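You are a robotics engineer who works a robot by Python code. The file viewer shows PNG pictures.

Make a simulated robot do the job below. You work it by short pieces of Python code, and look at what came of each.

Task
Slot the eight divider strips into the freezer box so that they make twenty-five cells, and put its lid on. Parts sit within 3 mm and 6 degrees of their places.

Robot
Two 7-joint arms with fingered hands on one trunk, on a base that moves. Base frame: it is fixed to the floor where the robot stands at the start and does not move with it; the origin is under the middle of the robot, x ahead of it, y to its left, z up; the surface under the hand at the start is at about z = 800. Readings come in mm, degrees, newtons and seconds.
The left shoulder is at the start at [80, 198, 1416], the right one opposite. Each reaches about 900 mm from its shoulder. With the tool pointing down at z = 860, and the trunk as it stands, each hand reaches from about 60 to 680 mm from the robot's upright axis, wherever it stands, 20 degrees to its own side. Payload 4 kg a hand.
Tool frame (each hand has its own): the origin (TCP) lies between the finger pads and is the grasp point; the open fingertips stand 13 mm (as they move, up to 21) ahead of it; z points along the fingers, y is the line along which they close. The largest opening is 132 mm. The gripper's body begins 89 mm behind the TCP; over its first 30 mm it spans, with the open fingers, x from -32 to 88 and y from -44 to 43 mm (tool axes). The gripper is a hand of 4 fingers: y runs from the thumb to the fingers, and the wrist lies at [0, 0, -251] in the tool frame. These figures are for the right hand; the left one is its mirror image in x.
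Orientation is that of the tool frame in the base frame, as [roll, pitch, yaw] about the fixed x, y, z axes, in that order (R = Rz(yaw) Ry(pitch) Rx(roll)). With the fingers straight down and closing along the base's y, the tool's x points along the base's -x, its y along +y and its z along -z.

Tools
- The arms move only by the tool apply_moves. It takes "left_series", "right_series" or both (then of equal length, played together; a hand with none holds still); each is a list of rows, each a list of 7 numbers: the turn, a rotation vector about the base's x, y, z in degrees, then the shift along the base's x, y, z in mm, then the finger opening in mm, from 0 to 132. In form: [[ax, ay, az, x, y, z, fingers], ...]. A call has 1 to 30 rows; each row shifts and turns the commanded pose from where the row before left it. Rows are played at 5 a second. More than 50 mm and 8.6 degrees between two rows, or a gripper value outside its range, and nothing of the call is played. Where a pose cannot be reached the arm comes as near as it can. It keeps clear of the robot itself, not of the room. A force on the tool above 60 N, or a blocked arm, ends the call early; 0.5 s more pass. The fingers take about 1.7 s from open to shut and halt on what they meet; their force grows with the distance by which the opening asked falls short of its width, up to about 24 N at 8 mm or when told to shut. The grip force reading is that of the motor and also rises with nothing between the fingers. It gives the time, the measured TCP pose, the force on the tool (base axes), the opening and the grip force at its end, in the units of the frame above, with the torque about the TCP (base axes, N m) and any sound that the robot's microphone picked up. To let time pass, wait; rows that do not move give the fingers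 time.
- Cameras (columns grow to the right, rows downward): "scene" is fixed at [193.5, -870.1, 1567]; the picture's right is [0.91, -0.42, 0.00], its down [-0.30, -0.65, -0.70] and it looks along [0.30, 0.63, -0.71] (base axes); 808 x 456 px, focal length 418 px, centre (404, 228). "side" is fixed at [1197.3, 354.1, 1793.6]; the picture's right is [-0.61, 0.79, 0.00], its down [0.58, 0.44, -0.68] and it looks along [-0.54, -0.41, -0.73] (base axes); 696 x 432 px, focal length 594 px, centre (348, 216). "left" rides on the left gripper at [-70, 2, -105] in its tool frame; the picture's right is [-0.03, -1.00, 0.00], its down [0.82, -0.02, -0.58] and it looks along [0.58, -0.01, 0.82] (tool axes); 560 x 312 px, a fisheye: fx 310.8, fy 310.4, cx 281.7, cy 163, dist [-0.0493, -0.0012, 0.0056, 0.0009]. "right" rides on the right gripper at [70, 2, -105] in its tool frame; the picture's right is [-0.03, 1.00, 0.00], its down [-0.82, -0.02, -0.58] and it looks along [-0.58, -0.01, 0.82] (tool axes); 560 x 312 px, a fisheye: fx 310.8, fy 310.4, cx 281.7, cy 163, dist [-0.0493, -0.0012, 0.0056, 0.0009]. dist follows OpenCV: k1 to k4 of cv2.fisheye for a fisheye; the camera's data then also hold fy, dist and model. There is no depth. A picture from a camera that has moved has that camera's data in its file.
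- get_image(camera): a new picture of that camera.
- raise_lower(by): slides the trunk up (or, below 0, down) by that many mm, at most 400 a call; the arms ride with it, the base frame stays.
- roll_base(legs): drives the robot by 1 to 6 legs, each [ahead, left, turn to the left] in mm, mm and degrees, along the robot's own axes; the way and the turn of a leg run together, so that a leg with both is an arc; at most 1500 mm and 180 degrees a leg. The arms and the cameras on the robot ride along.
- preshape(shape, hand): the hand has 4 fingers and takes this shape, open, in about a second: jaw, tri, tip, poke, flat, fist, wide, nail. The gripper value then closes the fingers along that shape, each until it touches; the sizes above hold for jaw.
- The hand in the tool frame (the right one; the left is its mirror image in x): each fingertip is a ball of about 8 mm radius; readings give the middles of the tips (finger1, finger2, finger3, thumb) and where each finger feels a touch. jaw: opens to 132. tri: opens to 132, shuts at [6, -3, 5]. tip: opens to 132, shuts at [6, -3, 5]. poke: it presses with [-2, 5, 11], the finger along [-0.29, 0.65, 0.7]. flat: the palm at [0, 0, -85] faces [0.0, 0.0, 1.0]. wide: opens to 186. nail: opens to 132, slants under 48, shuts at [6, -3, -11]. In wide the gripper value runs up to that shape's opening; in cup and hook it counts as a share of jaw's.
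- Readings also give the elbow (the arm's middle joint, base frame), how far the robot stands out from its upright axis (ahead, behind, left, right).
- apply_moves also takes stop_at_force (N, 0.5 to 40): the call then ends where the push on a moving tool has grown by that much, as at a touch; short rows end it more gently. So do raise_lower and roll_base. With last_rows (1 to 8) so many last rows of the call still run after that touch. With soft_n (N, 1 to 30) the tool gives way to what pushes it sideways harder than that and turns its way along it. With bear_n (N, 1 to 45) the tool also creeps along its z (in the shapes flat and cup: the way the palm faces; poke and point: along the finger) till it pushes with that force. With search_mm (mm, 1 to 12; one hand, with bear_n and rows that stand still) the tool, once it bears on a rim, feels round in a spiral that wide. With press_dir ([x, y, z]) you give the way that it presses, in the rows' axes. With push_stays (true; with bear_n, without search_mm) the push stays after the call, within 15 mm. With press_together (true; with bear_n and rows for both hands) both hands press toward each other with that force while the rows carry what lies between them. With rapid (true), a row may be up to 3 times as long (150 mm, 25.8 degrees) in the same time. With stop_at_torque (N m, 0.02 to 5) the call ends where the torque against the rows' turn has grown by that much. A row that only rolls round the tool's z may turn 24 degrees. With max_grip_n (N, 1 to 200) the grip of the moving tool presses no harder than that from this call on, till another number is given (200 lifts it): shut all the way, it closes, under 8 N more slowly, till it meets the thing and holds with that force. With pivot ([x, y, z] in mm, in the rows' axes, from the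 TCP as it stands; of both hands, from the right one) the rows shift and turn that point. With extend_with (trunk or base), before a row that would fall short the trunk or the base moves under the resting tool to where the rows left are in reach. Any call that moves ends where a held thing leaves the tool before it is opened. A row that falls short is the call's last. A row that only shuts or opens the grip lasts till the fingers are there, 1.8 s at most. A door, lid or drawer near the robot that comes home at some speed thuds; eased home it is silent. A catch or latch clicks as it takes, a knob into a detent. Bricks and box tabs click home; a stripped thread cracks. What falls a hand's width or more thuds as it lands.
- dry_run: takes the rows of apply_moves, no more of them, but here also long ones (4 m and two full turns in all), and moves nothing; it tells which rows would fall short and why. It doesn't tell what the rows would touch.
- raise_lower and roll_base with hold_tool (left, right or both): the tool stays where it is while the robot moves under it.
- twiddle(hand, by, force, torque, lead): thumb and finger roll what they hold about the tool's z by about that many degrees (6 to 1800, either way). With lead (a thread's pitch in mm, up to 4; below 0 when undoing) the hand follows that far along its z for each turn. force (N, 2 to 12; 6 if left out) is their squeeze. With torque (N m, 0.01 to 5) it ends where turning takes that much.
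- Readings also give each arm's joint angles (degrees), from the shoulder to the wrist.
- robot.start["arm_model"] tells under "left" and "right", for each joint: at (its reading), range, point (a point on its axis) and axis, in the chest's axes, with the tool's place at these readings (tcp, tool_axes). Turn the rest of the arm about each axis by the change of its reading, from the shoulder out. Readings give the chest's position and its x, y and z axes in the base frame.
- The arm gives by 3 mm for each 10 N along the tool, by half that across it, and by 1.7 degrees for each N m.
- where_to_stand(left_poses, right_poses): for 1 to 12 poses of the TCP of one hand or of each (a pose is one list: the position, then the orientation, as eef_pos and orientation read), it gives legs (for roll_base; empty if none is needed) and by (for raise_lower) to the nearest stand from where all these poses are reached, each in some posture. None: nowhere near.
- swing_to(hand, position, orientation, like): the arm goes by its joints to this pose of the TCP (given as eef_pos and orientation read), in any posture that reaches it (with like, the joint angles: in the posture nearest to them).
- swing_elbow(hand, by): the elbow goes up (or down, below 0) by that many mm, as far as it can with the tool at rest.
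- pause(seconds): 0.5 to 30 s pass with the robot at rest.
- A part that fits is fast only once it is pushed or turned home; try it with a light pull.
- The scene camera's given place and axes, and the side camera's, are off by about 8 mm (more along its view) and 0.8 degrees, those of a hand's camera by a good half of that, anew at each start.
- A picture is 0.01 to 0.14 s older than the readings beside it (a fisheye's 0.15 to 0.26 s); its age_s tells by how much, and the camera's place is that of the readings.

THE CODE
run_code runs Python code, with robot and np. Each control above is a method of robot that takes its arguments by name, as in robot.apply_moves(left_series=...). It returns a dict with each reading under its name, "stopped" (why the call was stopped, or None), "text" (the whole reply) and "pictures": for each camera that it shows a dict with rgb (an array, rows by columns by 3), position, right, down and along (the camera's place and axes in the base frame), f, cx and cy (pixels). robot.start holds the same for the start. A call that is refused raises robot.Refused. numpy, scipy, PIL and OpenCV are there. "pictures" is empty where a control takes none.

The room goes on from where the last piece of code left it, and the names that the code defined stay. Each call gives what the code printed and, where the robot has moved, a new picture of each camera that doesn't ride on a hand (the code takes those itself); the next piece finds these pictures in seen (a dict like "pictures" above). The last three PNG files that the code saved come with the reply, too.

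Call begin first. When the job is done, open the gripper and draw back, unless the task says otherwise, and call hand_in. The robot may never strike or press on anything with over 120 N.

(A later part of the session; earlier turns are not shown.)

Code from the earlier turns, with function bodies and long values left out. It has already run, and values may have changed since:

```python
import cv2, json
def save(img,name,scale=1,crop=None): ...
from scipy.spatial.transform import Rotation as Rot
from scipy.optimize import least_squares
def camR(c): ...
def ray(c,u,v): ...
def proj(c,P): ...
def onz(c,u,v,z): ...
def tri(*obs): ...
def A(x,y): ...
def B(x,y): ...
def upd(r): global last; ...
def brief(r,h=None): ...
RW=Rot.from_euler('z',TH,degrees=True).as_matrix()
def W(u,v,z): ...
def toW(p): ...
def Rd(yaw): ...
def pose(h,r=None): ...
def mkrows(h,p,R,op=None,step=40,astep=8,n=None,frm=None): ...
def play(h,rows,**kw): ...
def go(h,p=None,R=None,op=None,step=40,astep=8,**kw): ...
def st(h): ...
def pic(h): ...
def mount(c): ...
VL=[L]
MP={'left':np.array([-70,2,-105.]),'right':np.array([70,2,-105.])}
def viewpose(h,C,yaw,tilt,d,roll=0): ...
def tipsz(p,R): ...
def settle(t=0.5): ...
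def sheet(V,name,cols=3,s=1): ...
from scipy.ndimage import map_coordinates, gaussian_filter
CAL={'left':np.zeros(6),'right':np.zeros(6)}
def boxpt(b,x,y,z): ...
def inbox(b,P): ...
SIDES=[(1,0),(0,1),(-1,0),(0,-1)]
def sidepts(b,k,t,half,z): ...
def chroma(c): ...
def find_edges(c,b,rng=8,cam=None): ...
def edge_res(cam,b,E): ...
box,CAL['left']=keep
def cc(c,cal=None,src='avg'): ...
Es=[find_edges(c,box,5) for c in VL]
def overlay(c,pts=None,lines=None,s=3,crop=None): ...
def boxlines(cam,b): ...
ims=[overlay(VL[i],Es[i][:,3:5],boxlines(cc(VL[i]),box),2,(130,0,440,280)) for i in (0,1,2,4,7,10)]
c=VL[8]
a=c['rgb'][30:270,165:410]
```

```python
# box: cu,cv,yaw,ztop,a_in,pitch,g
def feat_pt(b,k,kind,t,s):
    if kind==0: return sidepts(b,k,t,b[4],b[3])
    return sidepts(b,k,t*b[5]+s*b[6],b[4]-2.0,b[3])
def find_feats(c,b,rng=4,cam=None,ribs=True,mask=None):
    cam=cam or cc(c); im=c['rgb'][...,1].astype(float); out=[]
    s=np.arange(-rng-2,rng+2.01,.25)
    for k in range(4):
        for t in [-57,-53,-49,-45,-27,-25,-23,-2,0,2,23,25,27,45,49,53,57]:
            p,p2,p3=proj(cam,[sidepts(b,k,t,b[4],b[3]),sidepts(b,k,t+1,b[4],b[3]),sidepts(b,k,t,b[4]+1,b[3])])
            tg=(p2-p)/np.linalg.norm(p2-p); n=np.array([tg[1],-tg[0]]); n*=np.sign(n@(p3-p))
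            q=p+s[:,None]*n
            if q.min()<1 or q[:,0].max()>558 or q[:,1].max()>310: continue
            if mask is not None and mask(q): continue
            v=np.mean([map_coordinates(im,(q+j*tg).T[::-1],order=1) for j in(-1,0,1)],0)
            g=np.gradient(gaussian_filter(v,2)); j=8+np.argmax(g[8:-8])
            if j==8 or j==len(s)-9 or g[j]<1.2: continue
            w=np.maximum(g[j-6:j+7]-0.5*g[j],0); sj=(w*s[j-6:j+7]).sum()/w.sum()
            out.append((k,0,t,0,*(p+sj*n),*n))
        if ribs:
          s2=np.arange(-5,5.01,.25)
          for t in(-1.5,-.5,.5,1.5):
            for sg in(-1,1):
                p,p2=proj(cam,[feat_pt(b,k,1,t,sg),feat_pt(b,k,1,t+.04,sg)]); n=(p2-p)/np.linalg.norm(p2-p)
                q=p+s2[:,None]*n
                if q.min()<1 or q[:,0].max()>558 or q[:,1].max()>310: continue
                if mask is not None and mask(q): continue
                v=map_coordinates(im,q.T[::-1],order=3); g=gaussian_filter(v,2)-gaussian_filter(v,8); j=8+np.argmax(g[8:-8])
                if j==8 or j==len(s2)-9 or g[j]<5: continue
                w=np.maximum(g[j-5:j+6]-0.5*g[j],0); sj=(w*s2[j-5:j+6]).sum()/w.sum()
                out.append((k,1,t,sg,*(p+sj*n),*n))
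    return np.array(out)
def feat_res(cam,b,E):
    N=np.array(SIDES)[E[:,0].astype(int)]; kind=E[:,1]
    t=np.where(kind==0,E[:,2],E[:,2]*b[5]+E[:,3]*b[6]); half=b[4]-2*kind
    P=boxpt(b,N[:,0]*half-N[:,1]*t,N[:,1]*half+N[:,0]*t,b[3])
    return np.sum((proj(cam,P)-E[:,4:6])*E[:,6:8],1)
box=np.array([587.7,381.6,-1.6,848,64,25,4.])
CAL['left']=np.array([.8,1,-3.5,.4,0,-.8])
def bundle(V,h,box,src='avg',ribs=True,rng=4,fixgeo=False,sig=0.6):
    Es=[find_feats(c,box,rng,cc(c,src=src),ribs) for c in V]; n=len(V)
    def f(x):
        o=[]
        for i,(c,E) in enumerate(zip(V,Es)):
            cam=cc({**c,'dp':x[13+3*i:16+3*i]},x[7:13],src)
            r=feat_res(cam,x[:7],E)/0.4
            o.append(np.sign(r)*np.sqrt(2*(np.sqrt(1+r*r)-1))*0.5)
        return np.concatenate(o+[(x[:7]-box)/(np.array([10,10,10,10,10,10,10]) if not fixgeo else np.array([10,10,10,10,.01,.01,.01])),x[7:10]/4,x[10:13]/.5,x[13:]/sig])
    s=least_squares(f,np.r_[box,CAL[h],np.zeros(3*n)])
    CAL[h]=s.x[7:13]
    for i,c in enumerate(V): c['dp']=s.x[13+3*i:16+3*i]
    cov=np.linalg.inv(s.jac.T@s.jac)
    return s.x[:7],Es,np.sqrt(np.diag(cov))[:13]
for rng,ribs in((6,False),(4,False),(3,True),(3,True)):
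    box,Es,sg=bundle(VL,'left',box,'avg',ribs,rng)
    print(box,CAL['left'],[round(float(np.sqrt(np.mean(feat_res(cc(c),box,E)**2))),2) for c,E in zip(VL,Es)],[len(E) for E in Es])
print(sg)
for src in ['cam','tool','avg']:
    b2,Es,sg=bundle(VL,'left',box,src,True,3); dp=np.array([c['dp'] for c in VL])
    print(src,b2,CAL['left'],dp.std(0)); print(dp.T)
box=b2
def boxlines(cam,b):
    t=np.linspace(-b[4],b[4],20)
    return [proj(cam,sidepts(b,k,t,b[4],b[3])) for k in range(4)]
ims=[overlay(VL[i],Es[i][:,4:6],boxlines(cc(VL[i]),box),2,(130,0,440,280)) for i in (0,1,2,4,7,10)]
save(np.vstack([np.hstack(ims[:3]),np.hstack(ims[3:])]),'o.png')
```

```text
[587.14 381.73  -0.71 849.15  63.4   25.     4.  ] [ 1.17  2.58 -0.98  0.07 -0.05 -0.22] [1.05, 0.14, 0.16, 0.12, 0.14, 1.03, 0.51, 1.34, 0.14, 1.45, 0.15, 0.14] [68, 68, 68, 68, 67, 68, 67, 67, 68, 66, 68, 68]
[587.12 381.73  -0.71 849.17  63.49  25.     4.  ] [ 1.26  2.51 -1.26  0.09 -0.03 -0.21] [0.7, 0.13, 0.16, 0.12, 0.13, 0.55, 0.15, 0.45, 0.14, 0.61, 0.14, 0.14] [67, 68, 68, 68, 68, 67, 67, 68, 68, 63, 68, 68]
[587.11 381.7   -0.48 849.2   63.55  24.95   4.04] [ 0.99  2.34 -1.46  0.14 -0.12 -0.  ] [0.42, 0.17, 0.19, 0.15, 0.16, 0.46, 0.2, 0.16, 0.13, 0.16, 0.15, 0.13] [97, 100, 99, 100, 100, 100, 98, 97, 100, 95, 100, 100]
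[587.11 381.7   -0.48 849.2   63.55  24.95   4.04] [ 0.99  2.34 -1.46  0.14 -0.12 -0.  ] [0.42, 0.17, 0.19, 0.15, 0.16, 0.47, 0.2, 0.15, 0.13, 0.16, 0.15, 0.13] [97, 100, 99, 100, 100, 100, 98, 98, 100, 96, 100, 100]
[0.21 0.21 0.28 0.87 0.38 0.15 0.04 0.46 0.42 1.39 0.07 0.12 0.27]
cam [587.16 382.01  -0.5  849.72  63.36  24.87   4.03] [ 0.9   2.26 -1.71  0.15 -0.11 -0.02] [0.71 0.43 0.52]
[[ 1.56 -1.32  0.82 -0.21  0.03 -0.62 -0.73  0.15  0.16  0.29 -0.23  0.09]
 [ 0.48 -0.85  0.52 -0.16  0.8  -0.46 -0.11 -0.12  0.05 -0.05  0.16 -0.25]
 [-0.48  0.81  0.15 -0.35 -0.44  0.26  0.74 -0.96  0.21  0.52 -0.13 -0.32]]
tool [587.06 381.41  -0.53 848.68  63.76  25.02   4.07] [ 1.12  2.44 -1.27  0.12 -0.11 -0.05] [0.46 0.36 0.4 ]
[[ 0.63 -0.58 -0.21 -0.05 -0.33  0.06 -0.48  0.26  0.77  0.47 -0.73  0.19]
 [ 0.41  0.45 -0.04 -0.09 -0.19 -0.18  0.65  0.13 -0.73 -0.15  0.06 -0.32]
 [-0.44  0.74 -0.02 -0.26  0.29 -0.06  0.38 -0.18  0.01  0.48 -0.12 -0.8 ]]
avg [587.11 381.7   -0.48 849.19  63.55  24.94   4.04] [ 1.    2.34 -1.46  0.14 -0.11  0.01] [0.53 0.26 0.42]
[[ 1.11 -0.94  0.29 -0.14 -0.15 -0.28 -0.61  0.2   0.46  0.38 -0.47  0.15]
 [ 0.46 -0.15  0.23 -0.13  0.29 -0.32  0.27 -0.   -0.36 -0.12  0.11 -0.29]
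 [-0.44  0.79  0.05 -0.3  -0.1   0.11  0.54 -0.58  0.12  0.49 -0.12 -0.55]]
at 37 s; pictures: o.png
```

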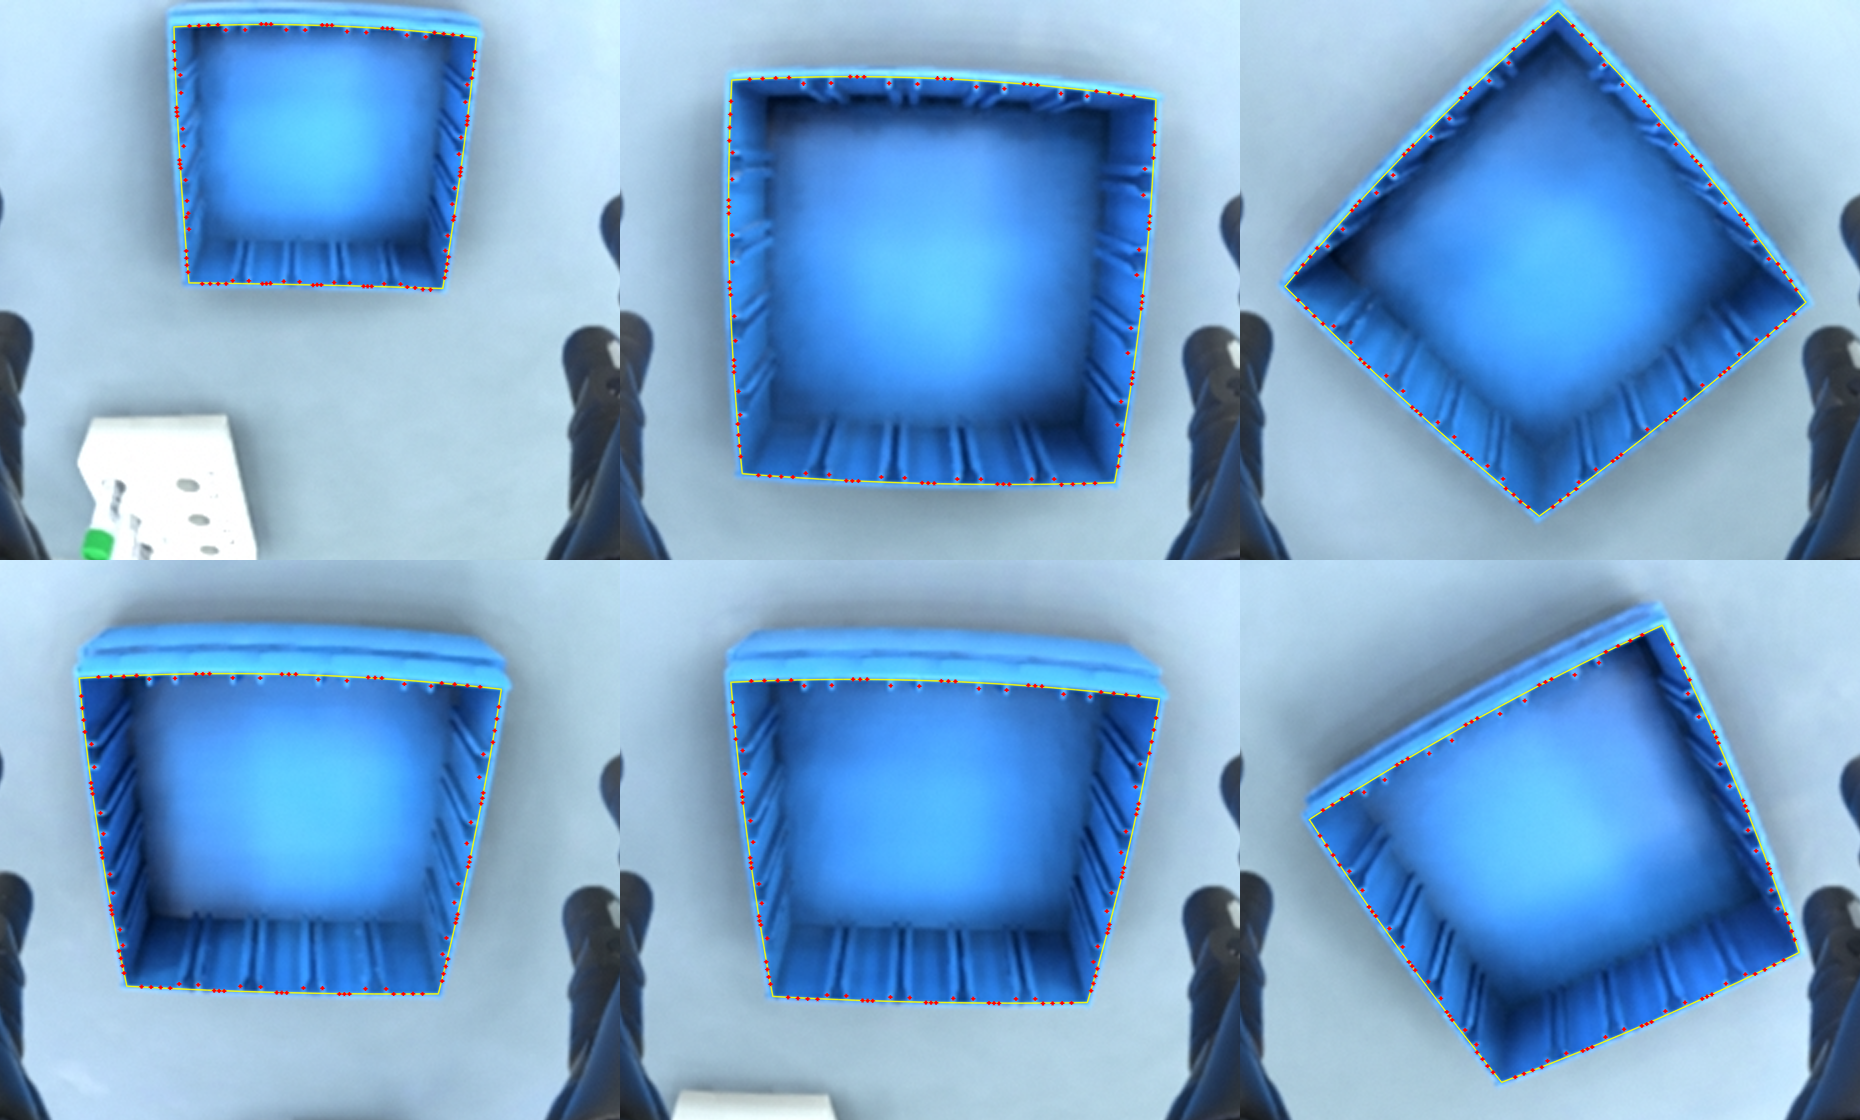

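```python
import pickle
go('left',W(560,420,980),Rd(0)); go('left',W(450,680,1000),Rd(0)); st('left')
go('right',W(560,100,990),Rd(180))
CB=W(587,381.5,849)
VRb=[]
for yaw,tilt,d,roll in [(0,10,230,0),(0,0,205,0),(0,30,180,0),(45,15,200,0),(90,22,180,0),(90,0,210,0),(130,15,200,0),(60,20,230,15),(20,15,240,-15),(-30,15,200,0)]:
    p,R=viewpose('right',CB,yaw,tilt,d,roll)
    assert tipsz(p,R)>880,tipsz(p,R)
    rows=mkrows('right',p,R); t=robot.dry_run(right_series=rows)['text']
    if not t.startswith('every row'): print(yaw,tilt,t); continue
    r=play('right',rows); settle()
    st('right'); VRb.append(pic('right'))
sheet(VRb,'vl.png')
```

```text
left W [ 448.09  681.73 1000.2 ] [179.8   0.   -0.1] F [-0.44 -0.05 -1.7 ] T [-0.01, 0.0, -0.02] op 131.9 gf 0.0 q [45.1, -9.4, 57.1, 65.8, 118.2, 150.3, -16.8]
right W [541.01 384.24 940.  ] [179.9  -9.9 179.8] F [-0.31 -0.8   0.  ] T [0.0, 0.02, 0.02] op 132.2 gf 0.1 q [-42.1, 47.3, 2.5, 41.0, 145.1, 121.1, 90.9]
right W [538.98 379.47 911.4 ] [ 179.9    0.1 -179.8] F [-0.14  0.03 -0.8 ] T [0.02, 0.05, 0.02] op 132.2 gf 0.0 q [-45.0, 36.5, 5.0, 52.3, 142.1, 114.7, 96.5]
0 30 right hand would fall short: row 2, 3, 4 (row 2: the arm is stretched; short by 7.0 mm and 4.0 degrees; no clear posture reaches the last pose from here; it does with the base 71.0 mm ahead and 71.0 to the left and the trunk moved by -150.0; with extend_with the robot looks for a place from which the rows are in reach)
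right fingertips at the last pose, as now bent (base frame): [[720.0, 77.0, 907.0], [746.0, 60.0, 889.0], [665.0, -64.0, 890.0], [639.0, -47.0, 908.0]]
45 15 right hand would fall short: row 5, 6 (row 5: the arm is stretched; short by 5.0 mm and 8.0 degrees; the last pose is in reach with the trunk moved by -100.0 mm; with extend_with the robot looks for a place from which the rows are in reach)
right fingertips at the last pose, as now bent (base frame): [[639.0, 64.0, 917.0], [673.0, 71.0, 908.0], [704.0, -73.0, 908.0], [670.0, -81.0, 917.0]]
90 22 right hand would fall short: row 5, 6, 7, 8, 9, 10, 11, 12 (row 5: the arm is stretched; short by 3.0 mm and 4.0 degrees; the last pose is in reach with the trunk moved by -200.0 mm; with extend_with the robot looks for a place from which the rows are in reach)
right fingertips at the last pose, as now bent (base frame): [[620.0, 13.0, 903.0], [638.0, 41.0, 890.0], [762.0, -40.0, 890.0], [744.0, -68.0, 903.0]]
right W [586.63 330.88 916.1 ] [179.8  -0.1 -90.3] F [ 0.39  0.49 -0.2 ] T [0.01, -0.01, -0.01] op 132.2 gf 0.1 q [-37.8, 35.5, 11.3, 45.8, 142.7, 113.4, 0.4]
right W [605.23 359.53 915.9 ] [-179.9  -15.3  -50. ] F [ 0.13 -0.75  0.3 ] T [0.03, -0.03, -0.03] op 132.2 gf 0.0 q [-45.5, 50.4, 3.1, 28.5, 133.8, 100.1, -23.7]
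60 20 right hand would fall short: row 2, 3, 4, 5, 6, 7, 8, 9 (row 2: the arm is stretched; short by 3.0 mm and 8.0 degrees; no clear posture reaches the last pose from here; it does with the base 100.0 mm ahead and 0.0 to the left and the trunk moved by -150.0; it does with the tool turned by [13.0, -26.0, -8.0] degrees about the base axes; with extend_with the robot looks for a place from which the rows are in reach)
right fingertips at the last pose, as now bent (base frame): [[635.0, 19.0, 965.0], [663.0, 38.0, 954.0], [729.0, -90.0, 916.0], [700.0, -108.0, 927.0]]
20 15 right hand would fall short: row 3, 4, 5, 6, 7, 8, 9, 10, 11, 12, 14 (row 3: the arm is stretched; short by 2.0 mm and 4.0 degrees; the last pose is in reach with the trunk moved by -150.0 mm; with extend_with the robot looks for a place from which the rows are in reach)
right fingertips at the last pose, as now bent (base frame): [[663.0, 111.0, 932.0], [697.0, 101.0, 923.0], [665.0, -38.0, 961.0], [632.0, -28.0, 970.0]]
-30 15 right hand would fall short: row 2, 3, 4, 5, 6, 7, 8, 9, 10, 11, 12, 13, 14, 15, 16, 17, 18, 19, 21 (row 2: the arm is stretched; short by 2.0 mm and 4.0 degrees; the last pose is in reach with the trunk moved by -50.0 mm; with extend_with the robot looks for a place from which the rows are in reach)
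right fingertips at the last pose, as now bent (base frame): [[746.0, 77.0, 918.0], [762.0, 46.0, 909.0], [630.0, -22.0, 909.0], [614.0, 9.0, 918.0]]
at 53 s; pictures: scene, side, vl.png
```

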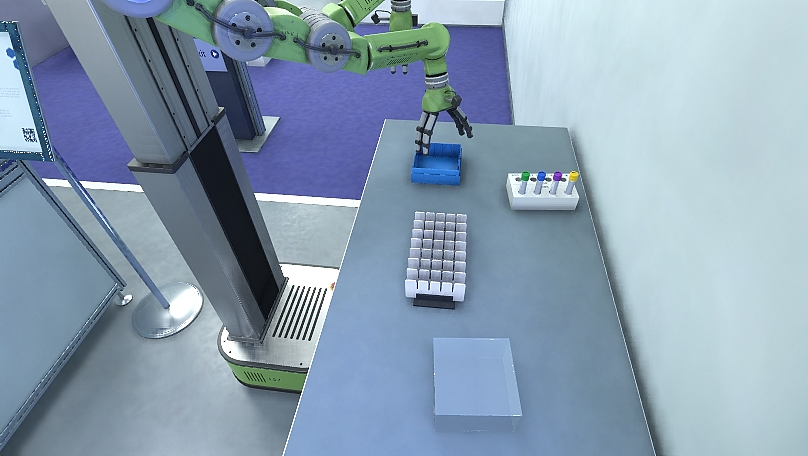

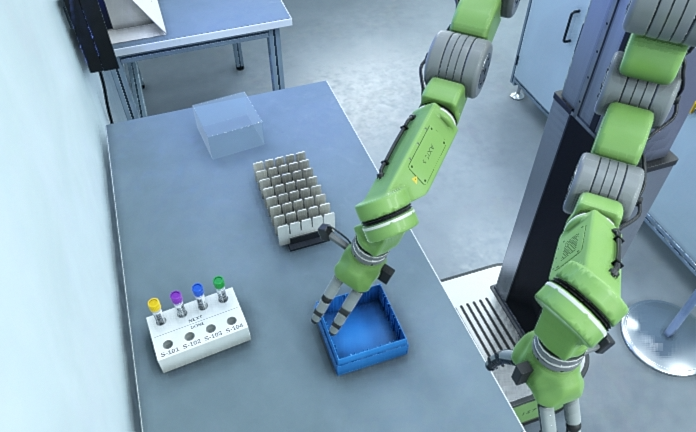

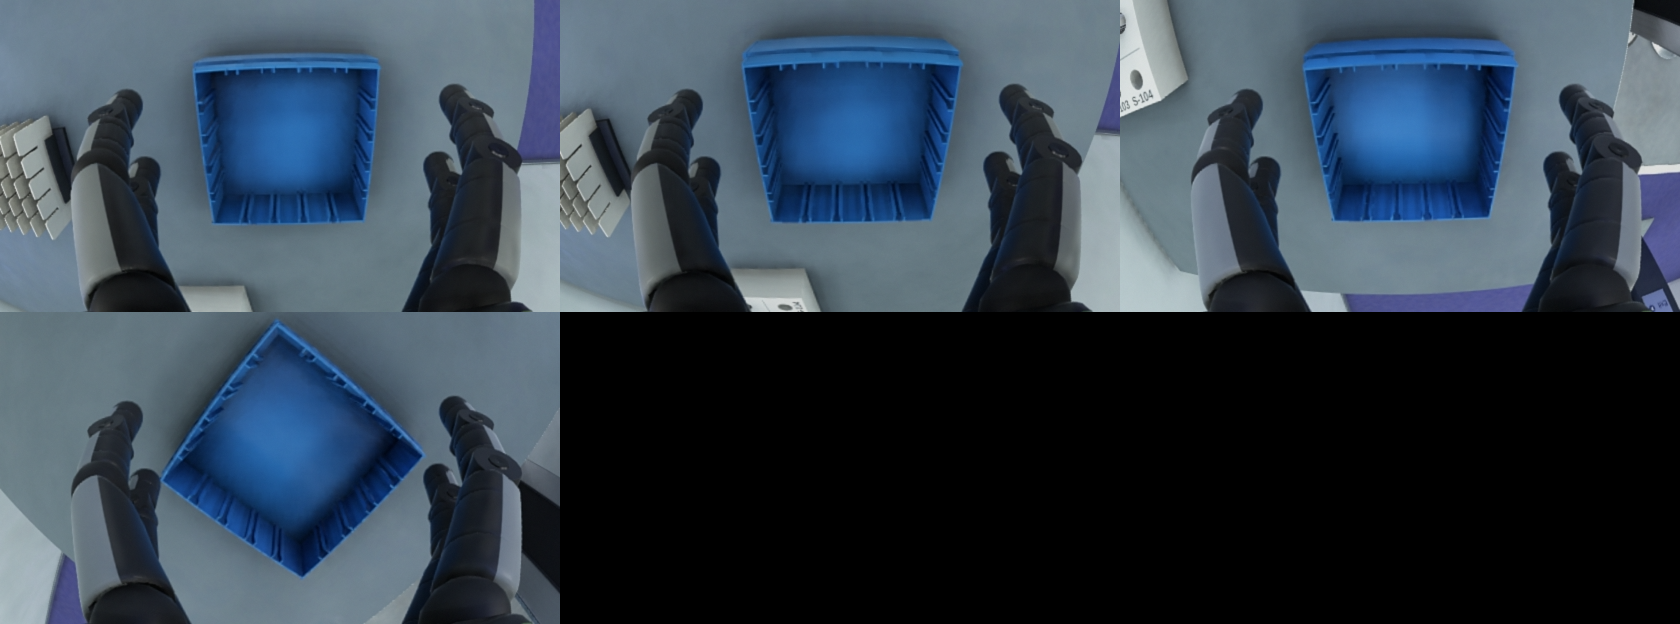

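```python
p,R=pose('right'); go('right',W(540,300,1030),Rd(250)); go('left',W(450,680,1060),Rd(0))
r=upd(robot.raise_lower(by=-90)); st('left'); st('right'); print(r['chest position'],r['trunk travel left (down, up)'])
for yaw,tilt,d,roll in [(90,18,190,0),(45,15,200,0),(20,10,240,-12),(0,22,190,0),(-30,10,200,0)]:
    p,R=viewpose('right',CB,yaw,tilt,d,roll)
    assert tipsz(p,R)>880,tipsz(p,R)
    rows=mkrows('right',p,R); t=robot.dry_run(right_series=rows)['text']
    if not t.startswith('every row'): print(yaw,tilt,t[:200]); continue
    r=play('right',rows); settle()
    st('right'); VRb.append(pic('right'))
boxr=box.copy()
for rng,ribs in((8,False),(5,False),(3,True),(3,True)):
    boxr,Es,sg=bundle(VRb,'right',boxr,'avg',ribs,rng)
    print(boxr,CAL['right'],[round(float(np.sqrt(np.mean(feat_res(cc(c),boxr,E)**2))),2) for c,E in zip(VRb,Es)],[len(E) for E in Es])
print(sg); print(np.array([c['dp'] for c in VRb]).T)
```

```text
left W [452.73 680.1  970.3 ] [-179.6   -0.1   -0.1] F [ 0.06  0.28 -1.1 ] T [0.0, 0.01, -0.02] op 131.9 gf 0.1 q [44.3, -14.1, 72.8, 56.6, 115.3, 153.3, -18.7]
right W [538.33 300.23 939.7 ] [ 179.9    0.3 -109.8] F [-0.55  0.12 -0.4 ] T [-0.01, -0.02, 0.01] op 132.2 gf 0.0 q [-38.4, 17.5, 31.1, 65.9, 117.4, 151.3, -4.9]
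[166.9, 123.4, 1343.0] [-750.0, 90.0]
right W [586.32 360.37 908.3 ] [-179.7  -17.4  -90.8] F [-0.51 -0.69 -0.6 ] T [0.04, -0.01, -0.04] op 132.2 gf 0.1 q [-45.6, 66.7, -1.6, 16.0, 130.1, 114.2, 8.9]
right W [564.95 359.49 918.3 ] [ 179.9  -14.9 -134.8] F [-0.15 -1.05 -1.1 ] T [0.01, -0.02, 0.0] op 132.2 gf 0.0 q [-42.0, 61.1, -2.0, 30.6, 131.1, 131.7, 38.3]
right W [530.52 384.23 949.2 ] [-167.8   -9.6 -162.3] F [ 0.09  0.41 -1.1 ] T [-0.01, 0.02, 0.0] op 132.2 gf 0.0 q [-48.6, 52.6, 7.2, 38.9, 113.3, 148.4, 57.4]
0 22 right hand would fall short: row 3, 4 (row 3: the arm is stretched; short by 15.0 mm and 6.0 degrees; the last pose is in reach with the trunk moved by -150.0 mm; with extend_with the robot looks for 
right W [557.62 400.16 912.9 ] [-179.8  -10.4  150.2] F [ 0.42  0.27 -0.2 ] T [0.01, -0.02, -0.01] op 132.2 gf 0.0 q [-41.0, 51.7, -3.9, 51.7, 143.5, 129.1, 115.9]
[586.54 381.26  -0.43 846.62  62.84  24.94   4.04] [-2.73  1.92  3.09  0.37  0.33 -0.03] [1.24, 1.33, 1.73, 0.85, 1.42, 1.25, 0.69, 1.34] [54, 55, 38, 45, 32, 42, 35, 40]
[586.78 381.15  -0.56 849.13  63.01  24.94   4.04] [-3.96  4.12  0.78  0.28  0.27 -0.18] [0.74, 0.29, 0.19, 0.37, 0.13, 0.24, 0.78, 0.8] [67, 67, 68, 68, 68, 62, 67, 68]
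[586.79 381.16  -0.54 849.24  63.03  24.68   4.02] [-3.97  3.96  0.66  0.33  0.26 -0.17] [0.16, 0.26, 0.19, 0.31, 0.14, 0.23, 0.29, 0.42] [99, 98, 100, 100, 100, 99, 99, 98]
[586.79 381.16  -0.54 849.24  63.03  24.67   4.02] [-3.97  3.97  0.66  0.32  0.27 -0.17] [0.16, 0.26, 0.19, 0.31, 0.14, 0.23, 0.29, 0.42] [99, 98, 100, 100, 100, 99, 99, 98]
[0.29 0.29 0.38 1.63 0.75 0.3  0.06 0.69 0.8  2.66 0.08 0.18 0.35]
[[-0.61  0.63  0.31  0.03 -0.44  0.45  0.04 -0.4 ]
 [-0.51  0.68 -0.16 -0.22  0.35 -0.11  0.08 -0.11]
 [ 0.64 -0.23 -0.18 -0.13 -0.03 -0.11 -0.35  0.38]]
at 67 s; pictures: scene, side
```

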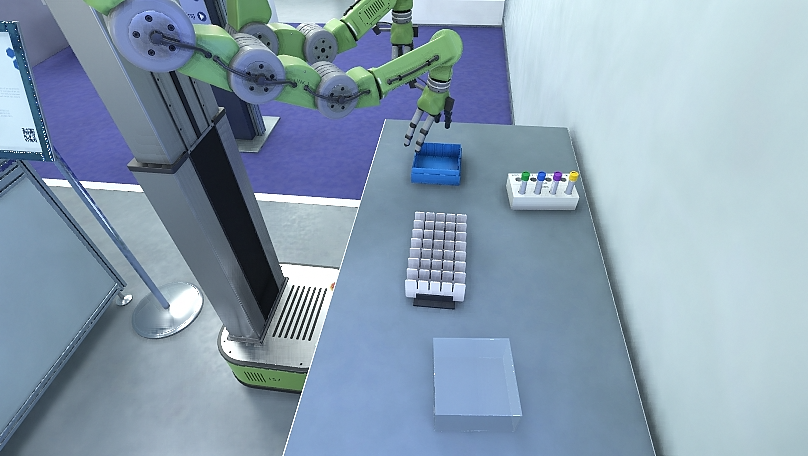

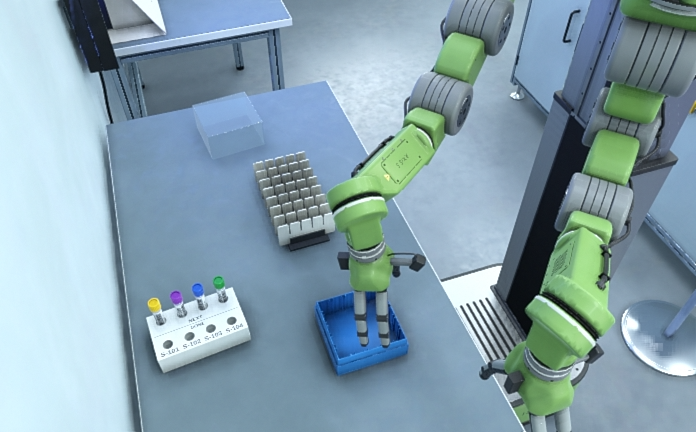

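```python
def bundle2(V,box,sig=0.5):
    Es=[find_feats(c,box,3,cc(c),True) for c in V]; n=len(V)
    def f(x):
        o=[]
        for i,(c,E) in enumerate(zip(V,Es)):
            cam=cc({**c,'dp':x[19+3*i:22+3*i]},x[7:13] if c['hand']=='left' else x[13:19])
            r=feat_res(cam,x[:7],E)/0.4
            o.append(np.sign(r)*np.sqrt(2*(np.sqrt(1+r*r)-1))*0.5)
        return np.concatenate(o+[x[7:10]/4,x[10:13]/.5,x[13:16]/4,x[16:19]/.5,x[19:]/sig])
    s=least_squares(f,np.r_[box,CAL['left'],CAL['right'],np.zeros(3*n)])
    CAL['left']=s.x[7:13];CAL['right']=s.x[13:19]
    for i,c in enumerate(V): c['dp']=s.x[19+3*i:22+3*i]
    return s.x[:7],np.sqrt(np.diag(np.linalg.inv(s.jac.T@s.jac)))[:19]
box,sg=bundle2(VL+VRb,box); print(box,CAL,sg)
go('right',W(560,300,980),Rd(180))
CR=W(612,8,865)
VRk=[]
for C,yaw,tilt,d in [(W(612,90,865),0,10,200),(W(612,0,865),0,15,210),(W(612,-80,865),0,10,200)]:
    p,R=viewpose('right',C,yaw,tilt,d); assert tipsz(p,R)>895,tipsz(p,R)
    go('right',p,R); settle(); st('right'); VRk.append(pic('right'))
p,R=viewpose('right',W(612,-98,850),90,-20,230); print(toW(p),tipsz(p,R))
```

```text
[587.01 381.5   -0.49 849.34  63.4   24.85   4.04] {'left': array([ 0.87,  2.34, -1.09,  0.14, -0.12, -0.01]), 'right': array([-4.  ,  4.25, -0.55,  0.33,  0.24, -0.12])} [0.14 0.14 0.22 0.65 0.29 0.12 0.03 0.39 0.37 1.08 0.07 0.1  0.21 0.5  0.46 1.1  0.08 0.12 0.2 ]
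right W [580.89  91.66 929.3 ] [-179.5  -10.   179.8] F [ 0.   0.  -0.5] T [0.03, 0.06, 0.0] op 132.2 gf 0.0 q [-12.2, 7.9, 45.9, 51.4, 116.7, 153.9, 37.4]
right W [578.     1.19 943.3 ] [-180.   -15.  -179.9] F [-0.22  0.34 -0.6 ] T [0.01, 0.02, 0.02] op 132.2 gf 0.0 q [-1.1, 7.1, 56.3, 38.5, 110.3, 159.3, 20.9]
right W [578.35 -79.78 929.1 ] [-179.9  -10.3 -180. ] F [-0.18 -0.83 -0.5 ] T [-0.03, -0.03, 0.01] op 132.2 gf 0.0 q [8.5, 4.4, 52.2, 47.2, 115.6, 150.9, 17.9]
[ 610.78 -185.21  906.25] 887.3908770148347
at 74 s; pictures: scene, side
```

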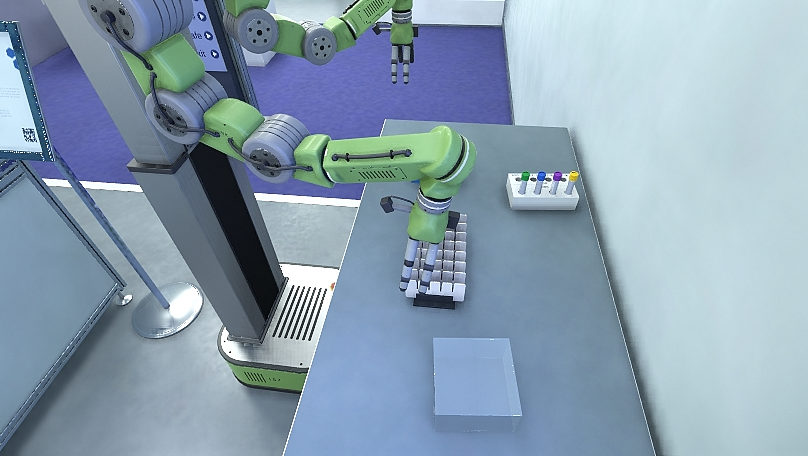

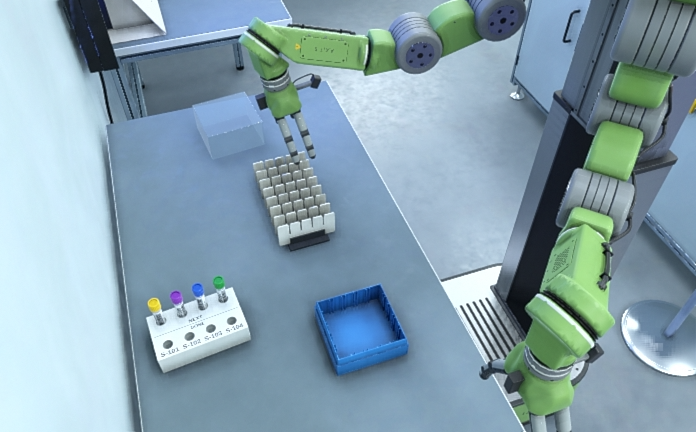

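```python
go('right',W(560,-150,960),Rd(180))
go('left',W(560,400,960),Rd(-60))
VLk=[]
for C,yaw,tilt,d in [(W(612,111,842),-90,-22,215),(W(612,111,842),-90,0,235),(W(612,90,865),0,10,200)]:
    p,R=viewpose('left',C,yaw,tilt,d); print(toW(p),tipsz(p,R))
    rows=mkrows('left',p,R); t=robot.dry_run(left_series=rows)['text']
    if not t.startswith('every row'): print(yaw,tilt,t[:200]); continue
    play('left',rows); settle(); st('left'); VLk.append(pic('left'))
save(VLk[0]['rgb'],'l.png',3); sheet(VRk+VLk,'vl.png',2,1.5)
```

```text
[610.99 187.51 887.06] 867.682633354267
left W [614.55 191.5  890.2 ] [180.  -22.2 -89.7] F [-0.27  0.42  0.3 ] T [0.02, 0.0, 0.04] op 131.9 gf 0.1 q [-12.1, 8.4, 34.9, 58.4, 161.9, 118.1, -23.9]
[610.71 176.59 928.76] 915.76
left W [610.03 173.66 927.2 ] [179.9   0.2 -90.4] F [0.8  0.05 0.3 ] T [0.02, -0.02, 0.03] op 131.9 gf 0.0 q [-24.9, 14.4, 41.0, 50.7, 129.7, 134.6, -25.3]
[577.4  89.2 930.2] 914.1497325283233
left W [576.09  89.14 928.1 ] [-179.7   10.    -0. ] F [-0.12 -0.55 -0.3 ] T [0.0, -0.02, -0.02] op 131.9 gf 0.1 q [-32.3, 34.2, 18.1, 51.5, 126.6, 146.5, 65.3]
at 86 s; pictures: scene, side, l.png, vl.png
```

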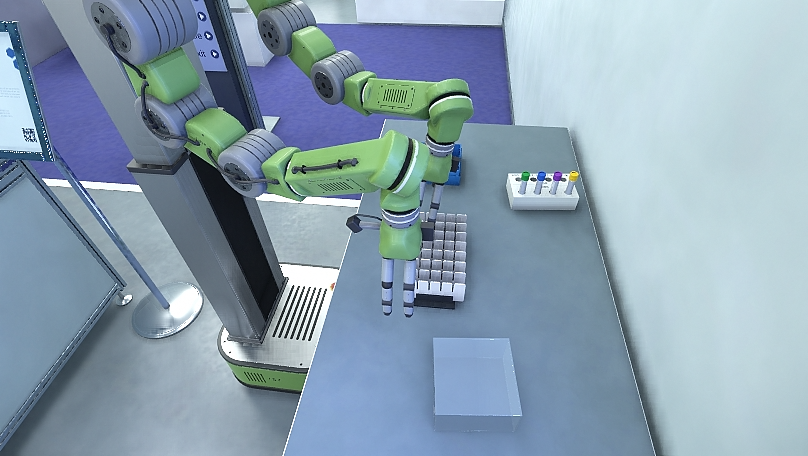

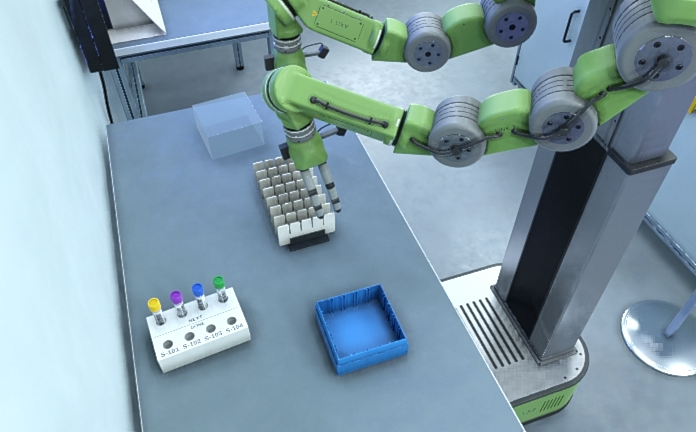

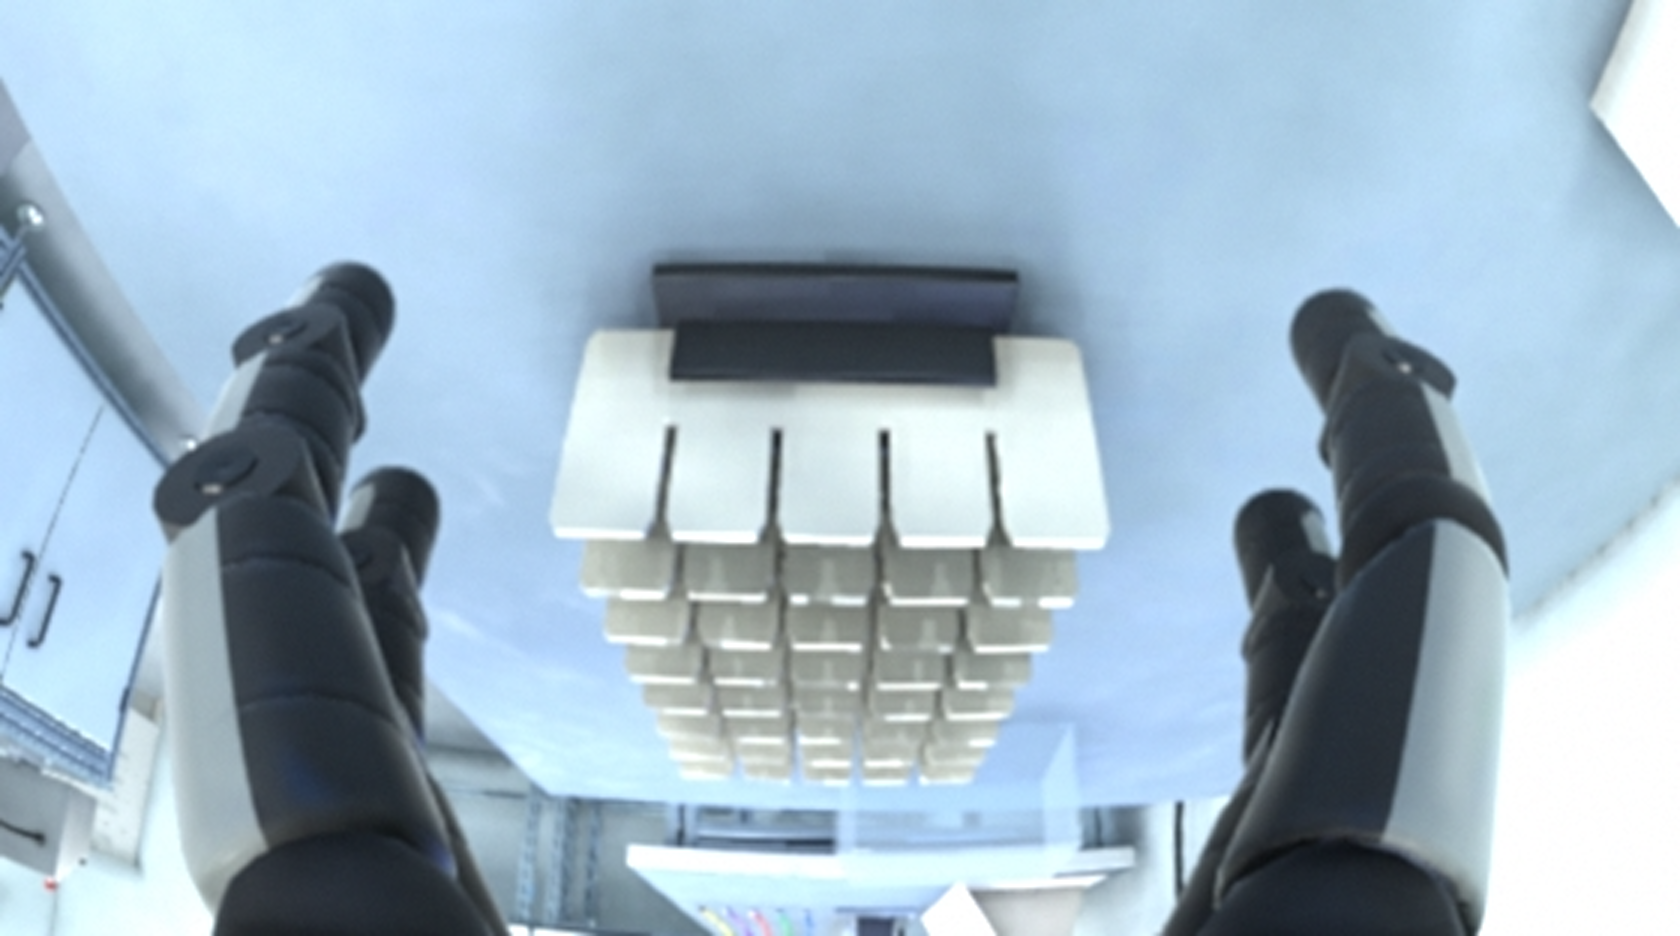

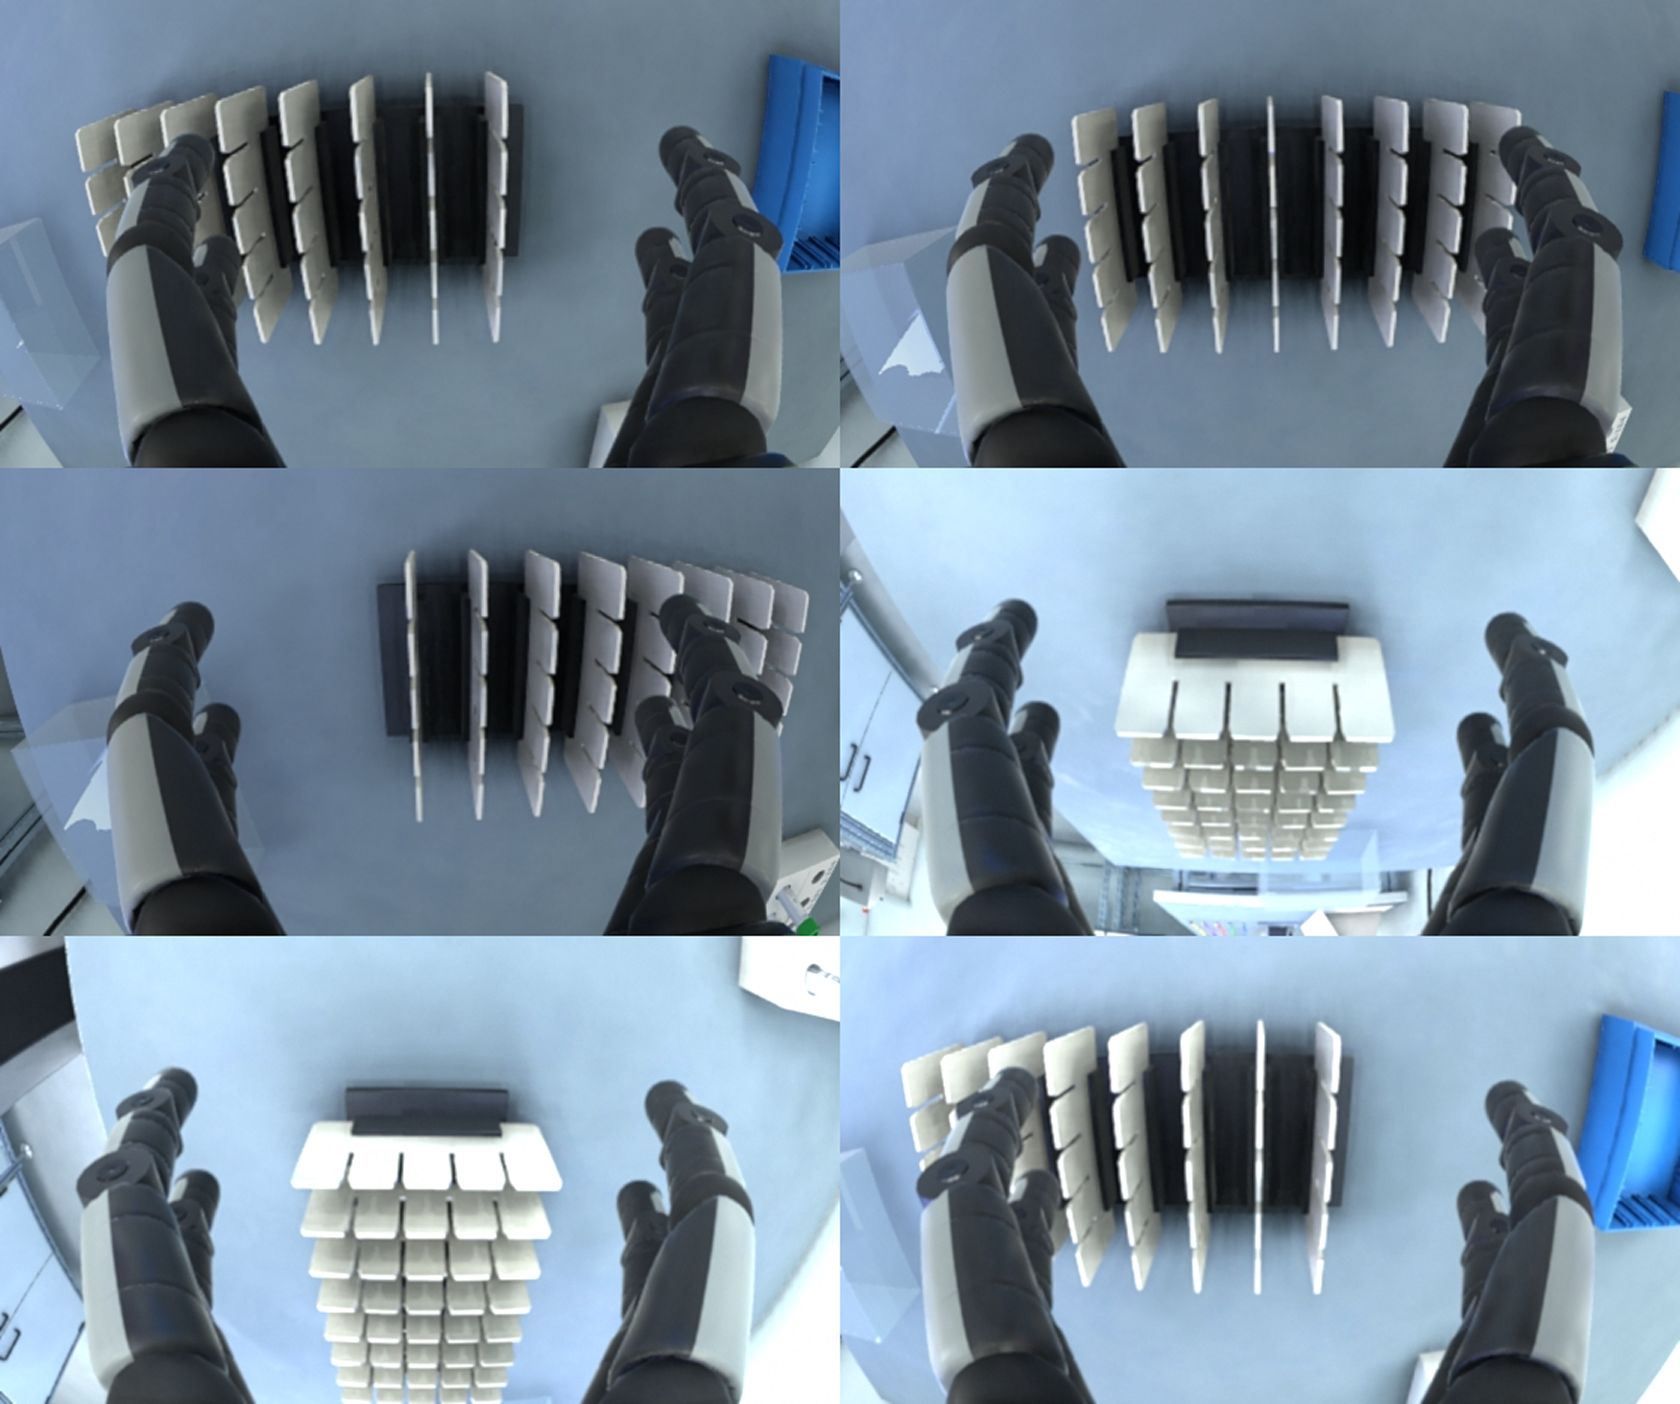

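```python
def rect(c,o,ex,ey,xr,yr,ppm=6,grid=10,cam=None):
    cam=cam or (cc(c) if 'hand' in c else c)
    xs=np.arange(xr[0],xr[1],1/ppm); ys=np.arange(yr[1],yr[0],-1/ppm)
    X,Y=np.meshgrid(xs,ys); P=np.array(o)+X[...,None]*np.array(ex)+Y[...,None]*np.array(ey)
    q=proj(cam,P.reshape(-1,3)).reshape(*X.shape,2).astype(np.float32)
    im=cv2.remap(c['rgb'],q[...,0],q[...,1],cv2.INTER_CUBIC).copy()
    if grid:
        for x in np.arange(np.ceil(xr[0]/grid)*grid,xr[1],grid):
            i=int(round((x-xr[0])*ppm)); cv2.putText(im,str(int(x)),(i-10,10),0,.33,(255,0,0),1)
            for y in np.arange(np.ceil(yr[0]/grid)*grid,yr[1],grid):
                j=int(round((yr[1]-y)*ppm)); cv2.drawMarker(im,(i,j),(255,0,0),cv2.MARKER_CROSS,4,1)
        for y in np.arange(np.ceil(yr[0]/grid)*grid,yr[1],grid):
            j=int(round((yr[1]-y)*ppm)); cv2.putText(im,str(int(y)),(0,j+3),0,.33,(255,0,0),1)
    return im
eu,ev,ez=RW.T
a=cc(VLk[0]);b=cc(VLk[1]);t=cc(VLk[2]);r0=cc(VRk[0])
def P3(c,x,y,s,ox=0,oy=0): return (c,(x-ox+.5)/s-.5,(y-oy+.5)/s-.5)
for o in [(P3(a,553,533,3),P3(b,292,1186,1.5,0,936),P3(t,1339,1036,1.5,840,936),P3(r0,506,81,1.5)),(P3(a,1107,543,3),P3(b,561,1188,1.5,0,936),P3(t,1319,1292,1.5,840,936),P3(r0,497,341,1.5))]:
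    p,e=tri(*o); print(toW(p),e)
ims=[rect(c,W(0,119,0),eu,ez,(535,690),(795,880),8) for c in VLk[:2]]
save(np.vstack(ims),'o.png')
ims=[rect(c,W(0,0,863),eu,ev,(535,690),(-110,140),4) for c in VRk]
save(np.hstack(ims),'o2.png')
```

```text
[551.29 119.52 864.79] [0.2, 1.4, 1.1, 0.6]
[675.81 120.61 864.57] [0.2, 1.6, 0.9, 1.0]
at 86 s; pictures: o.png, o2.png
```

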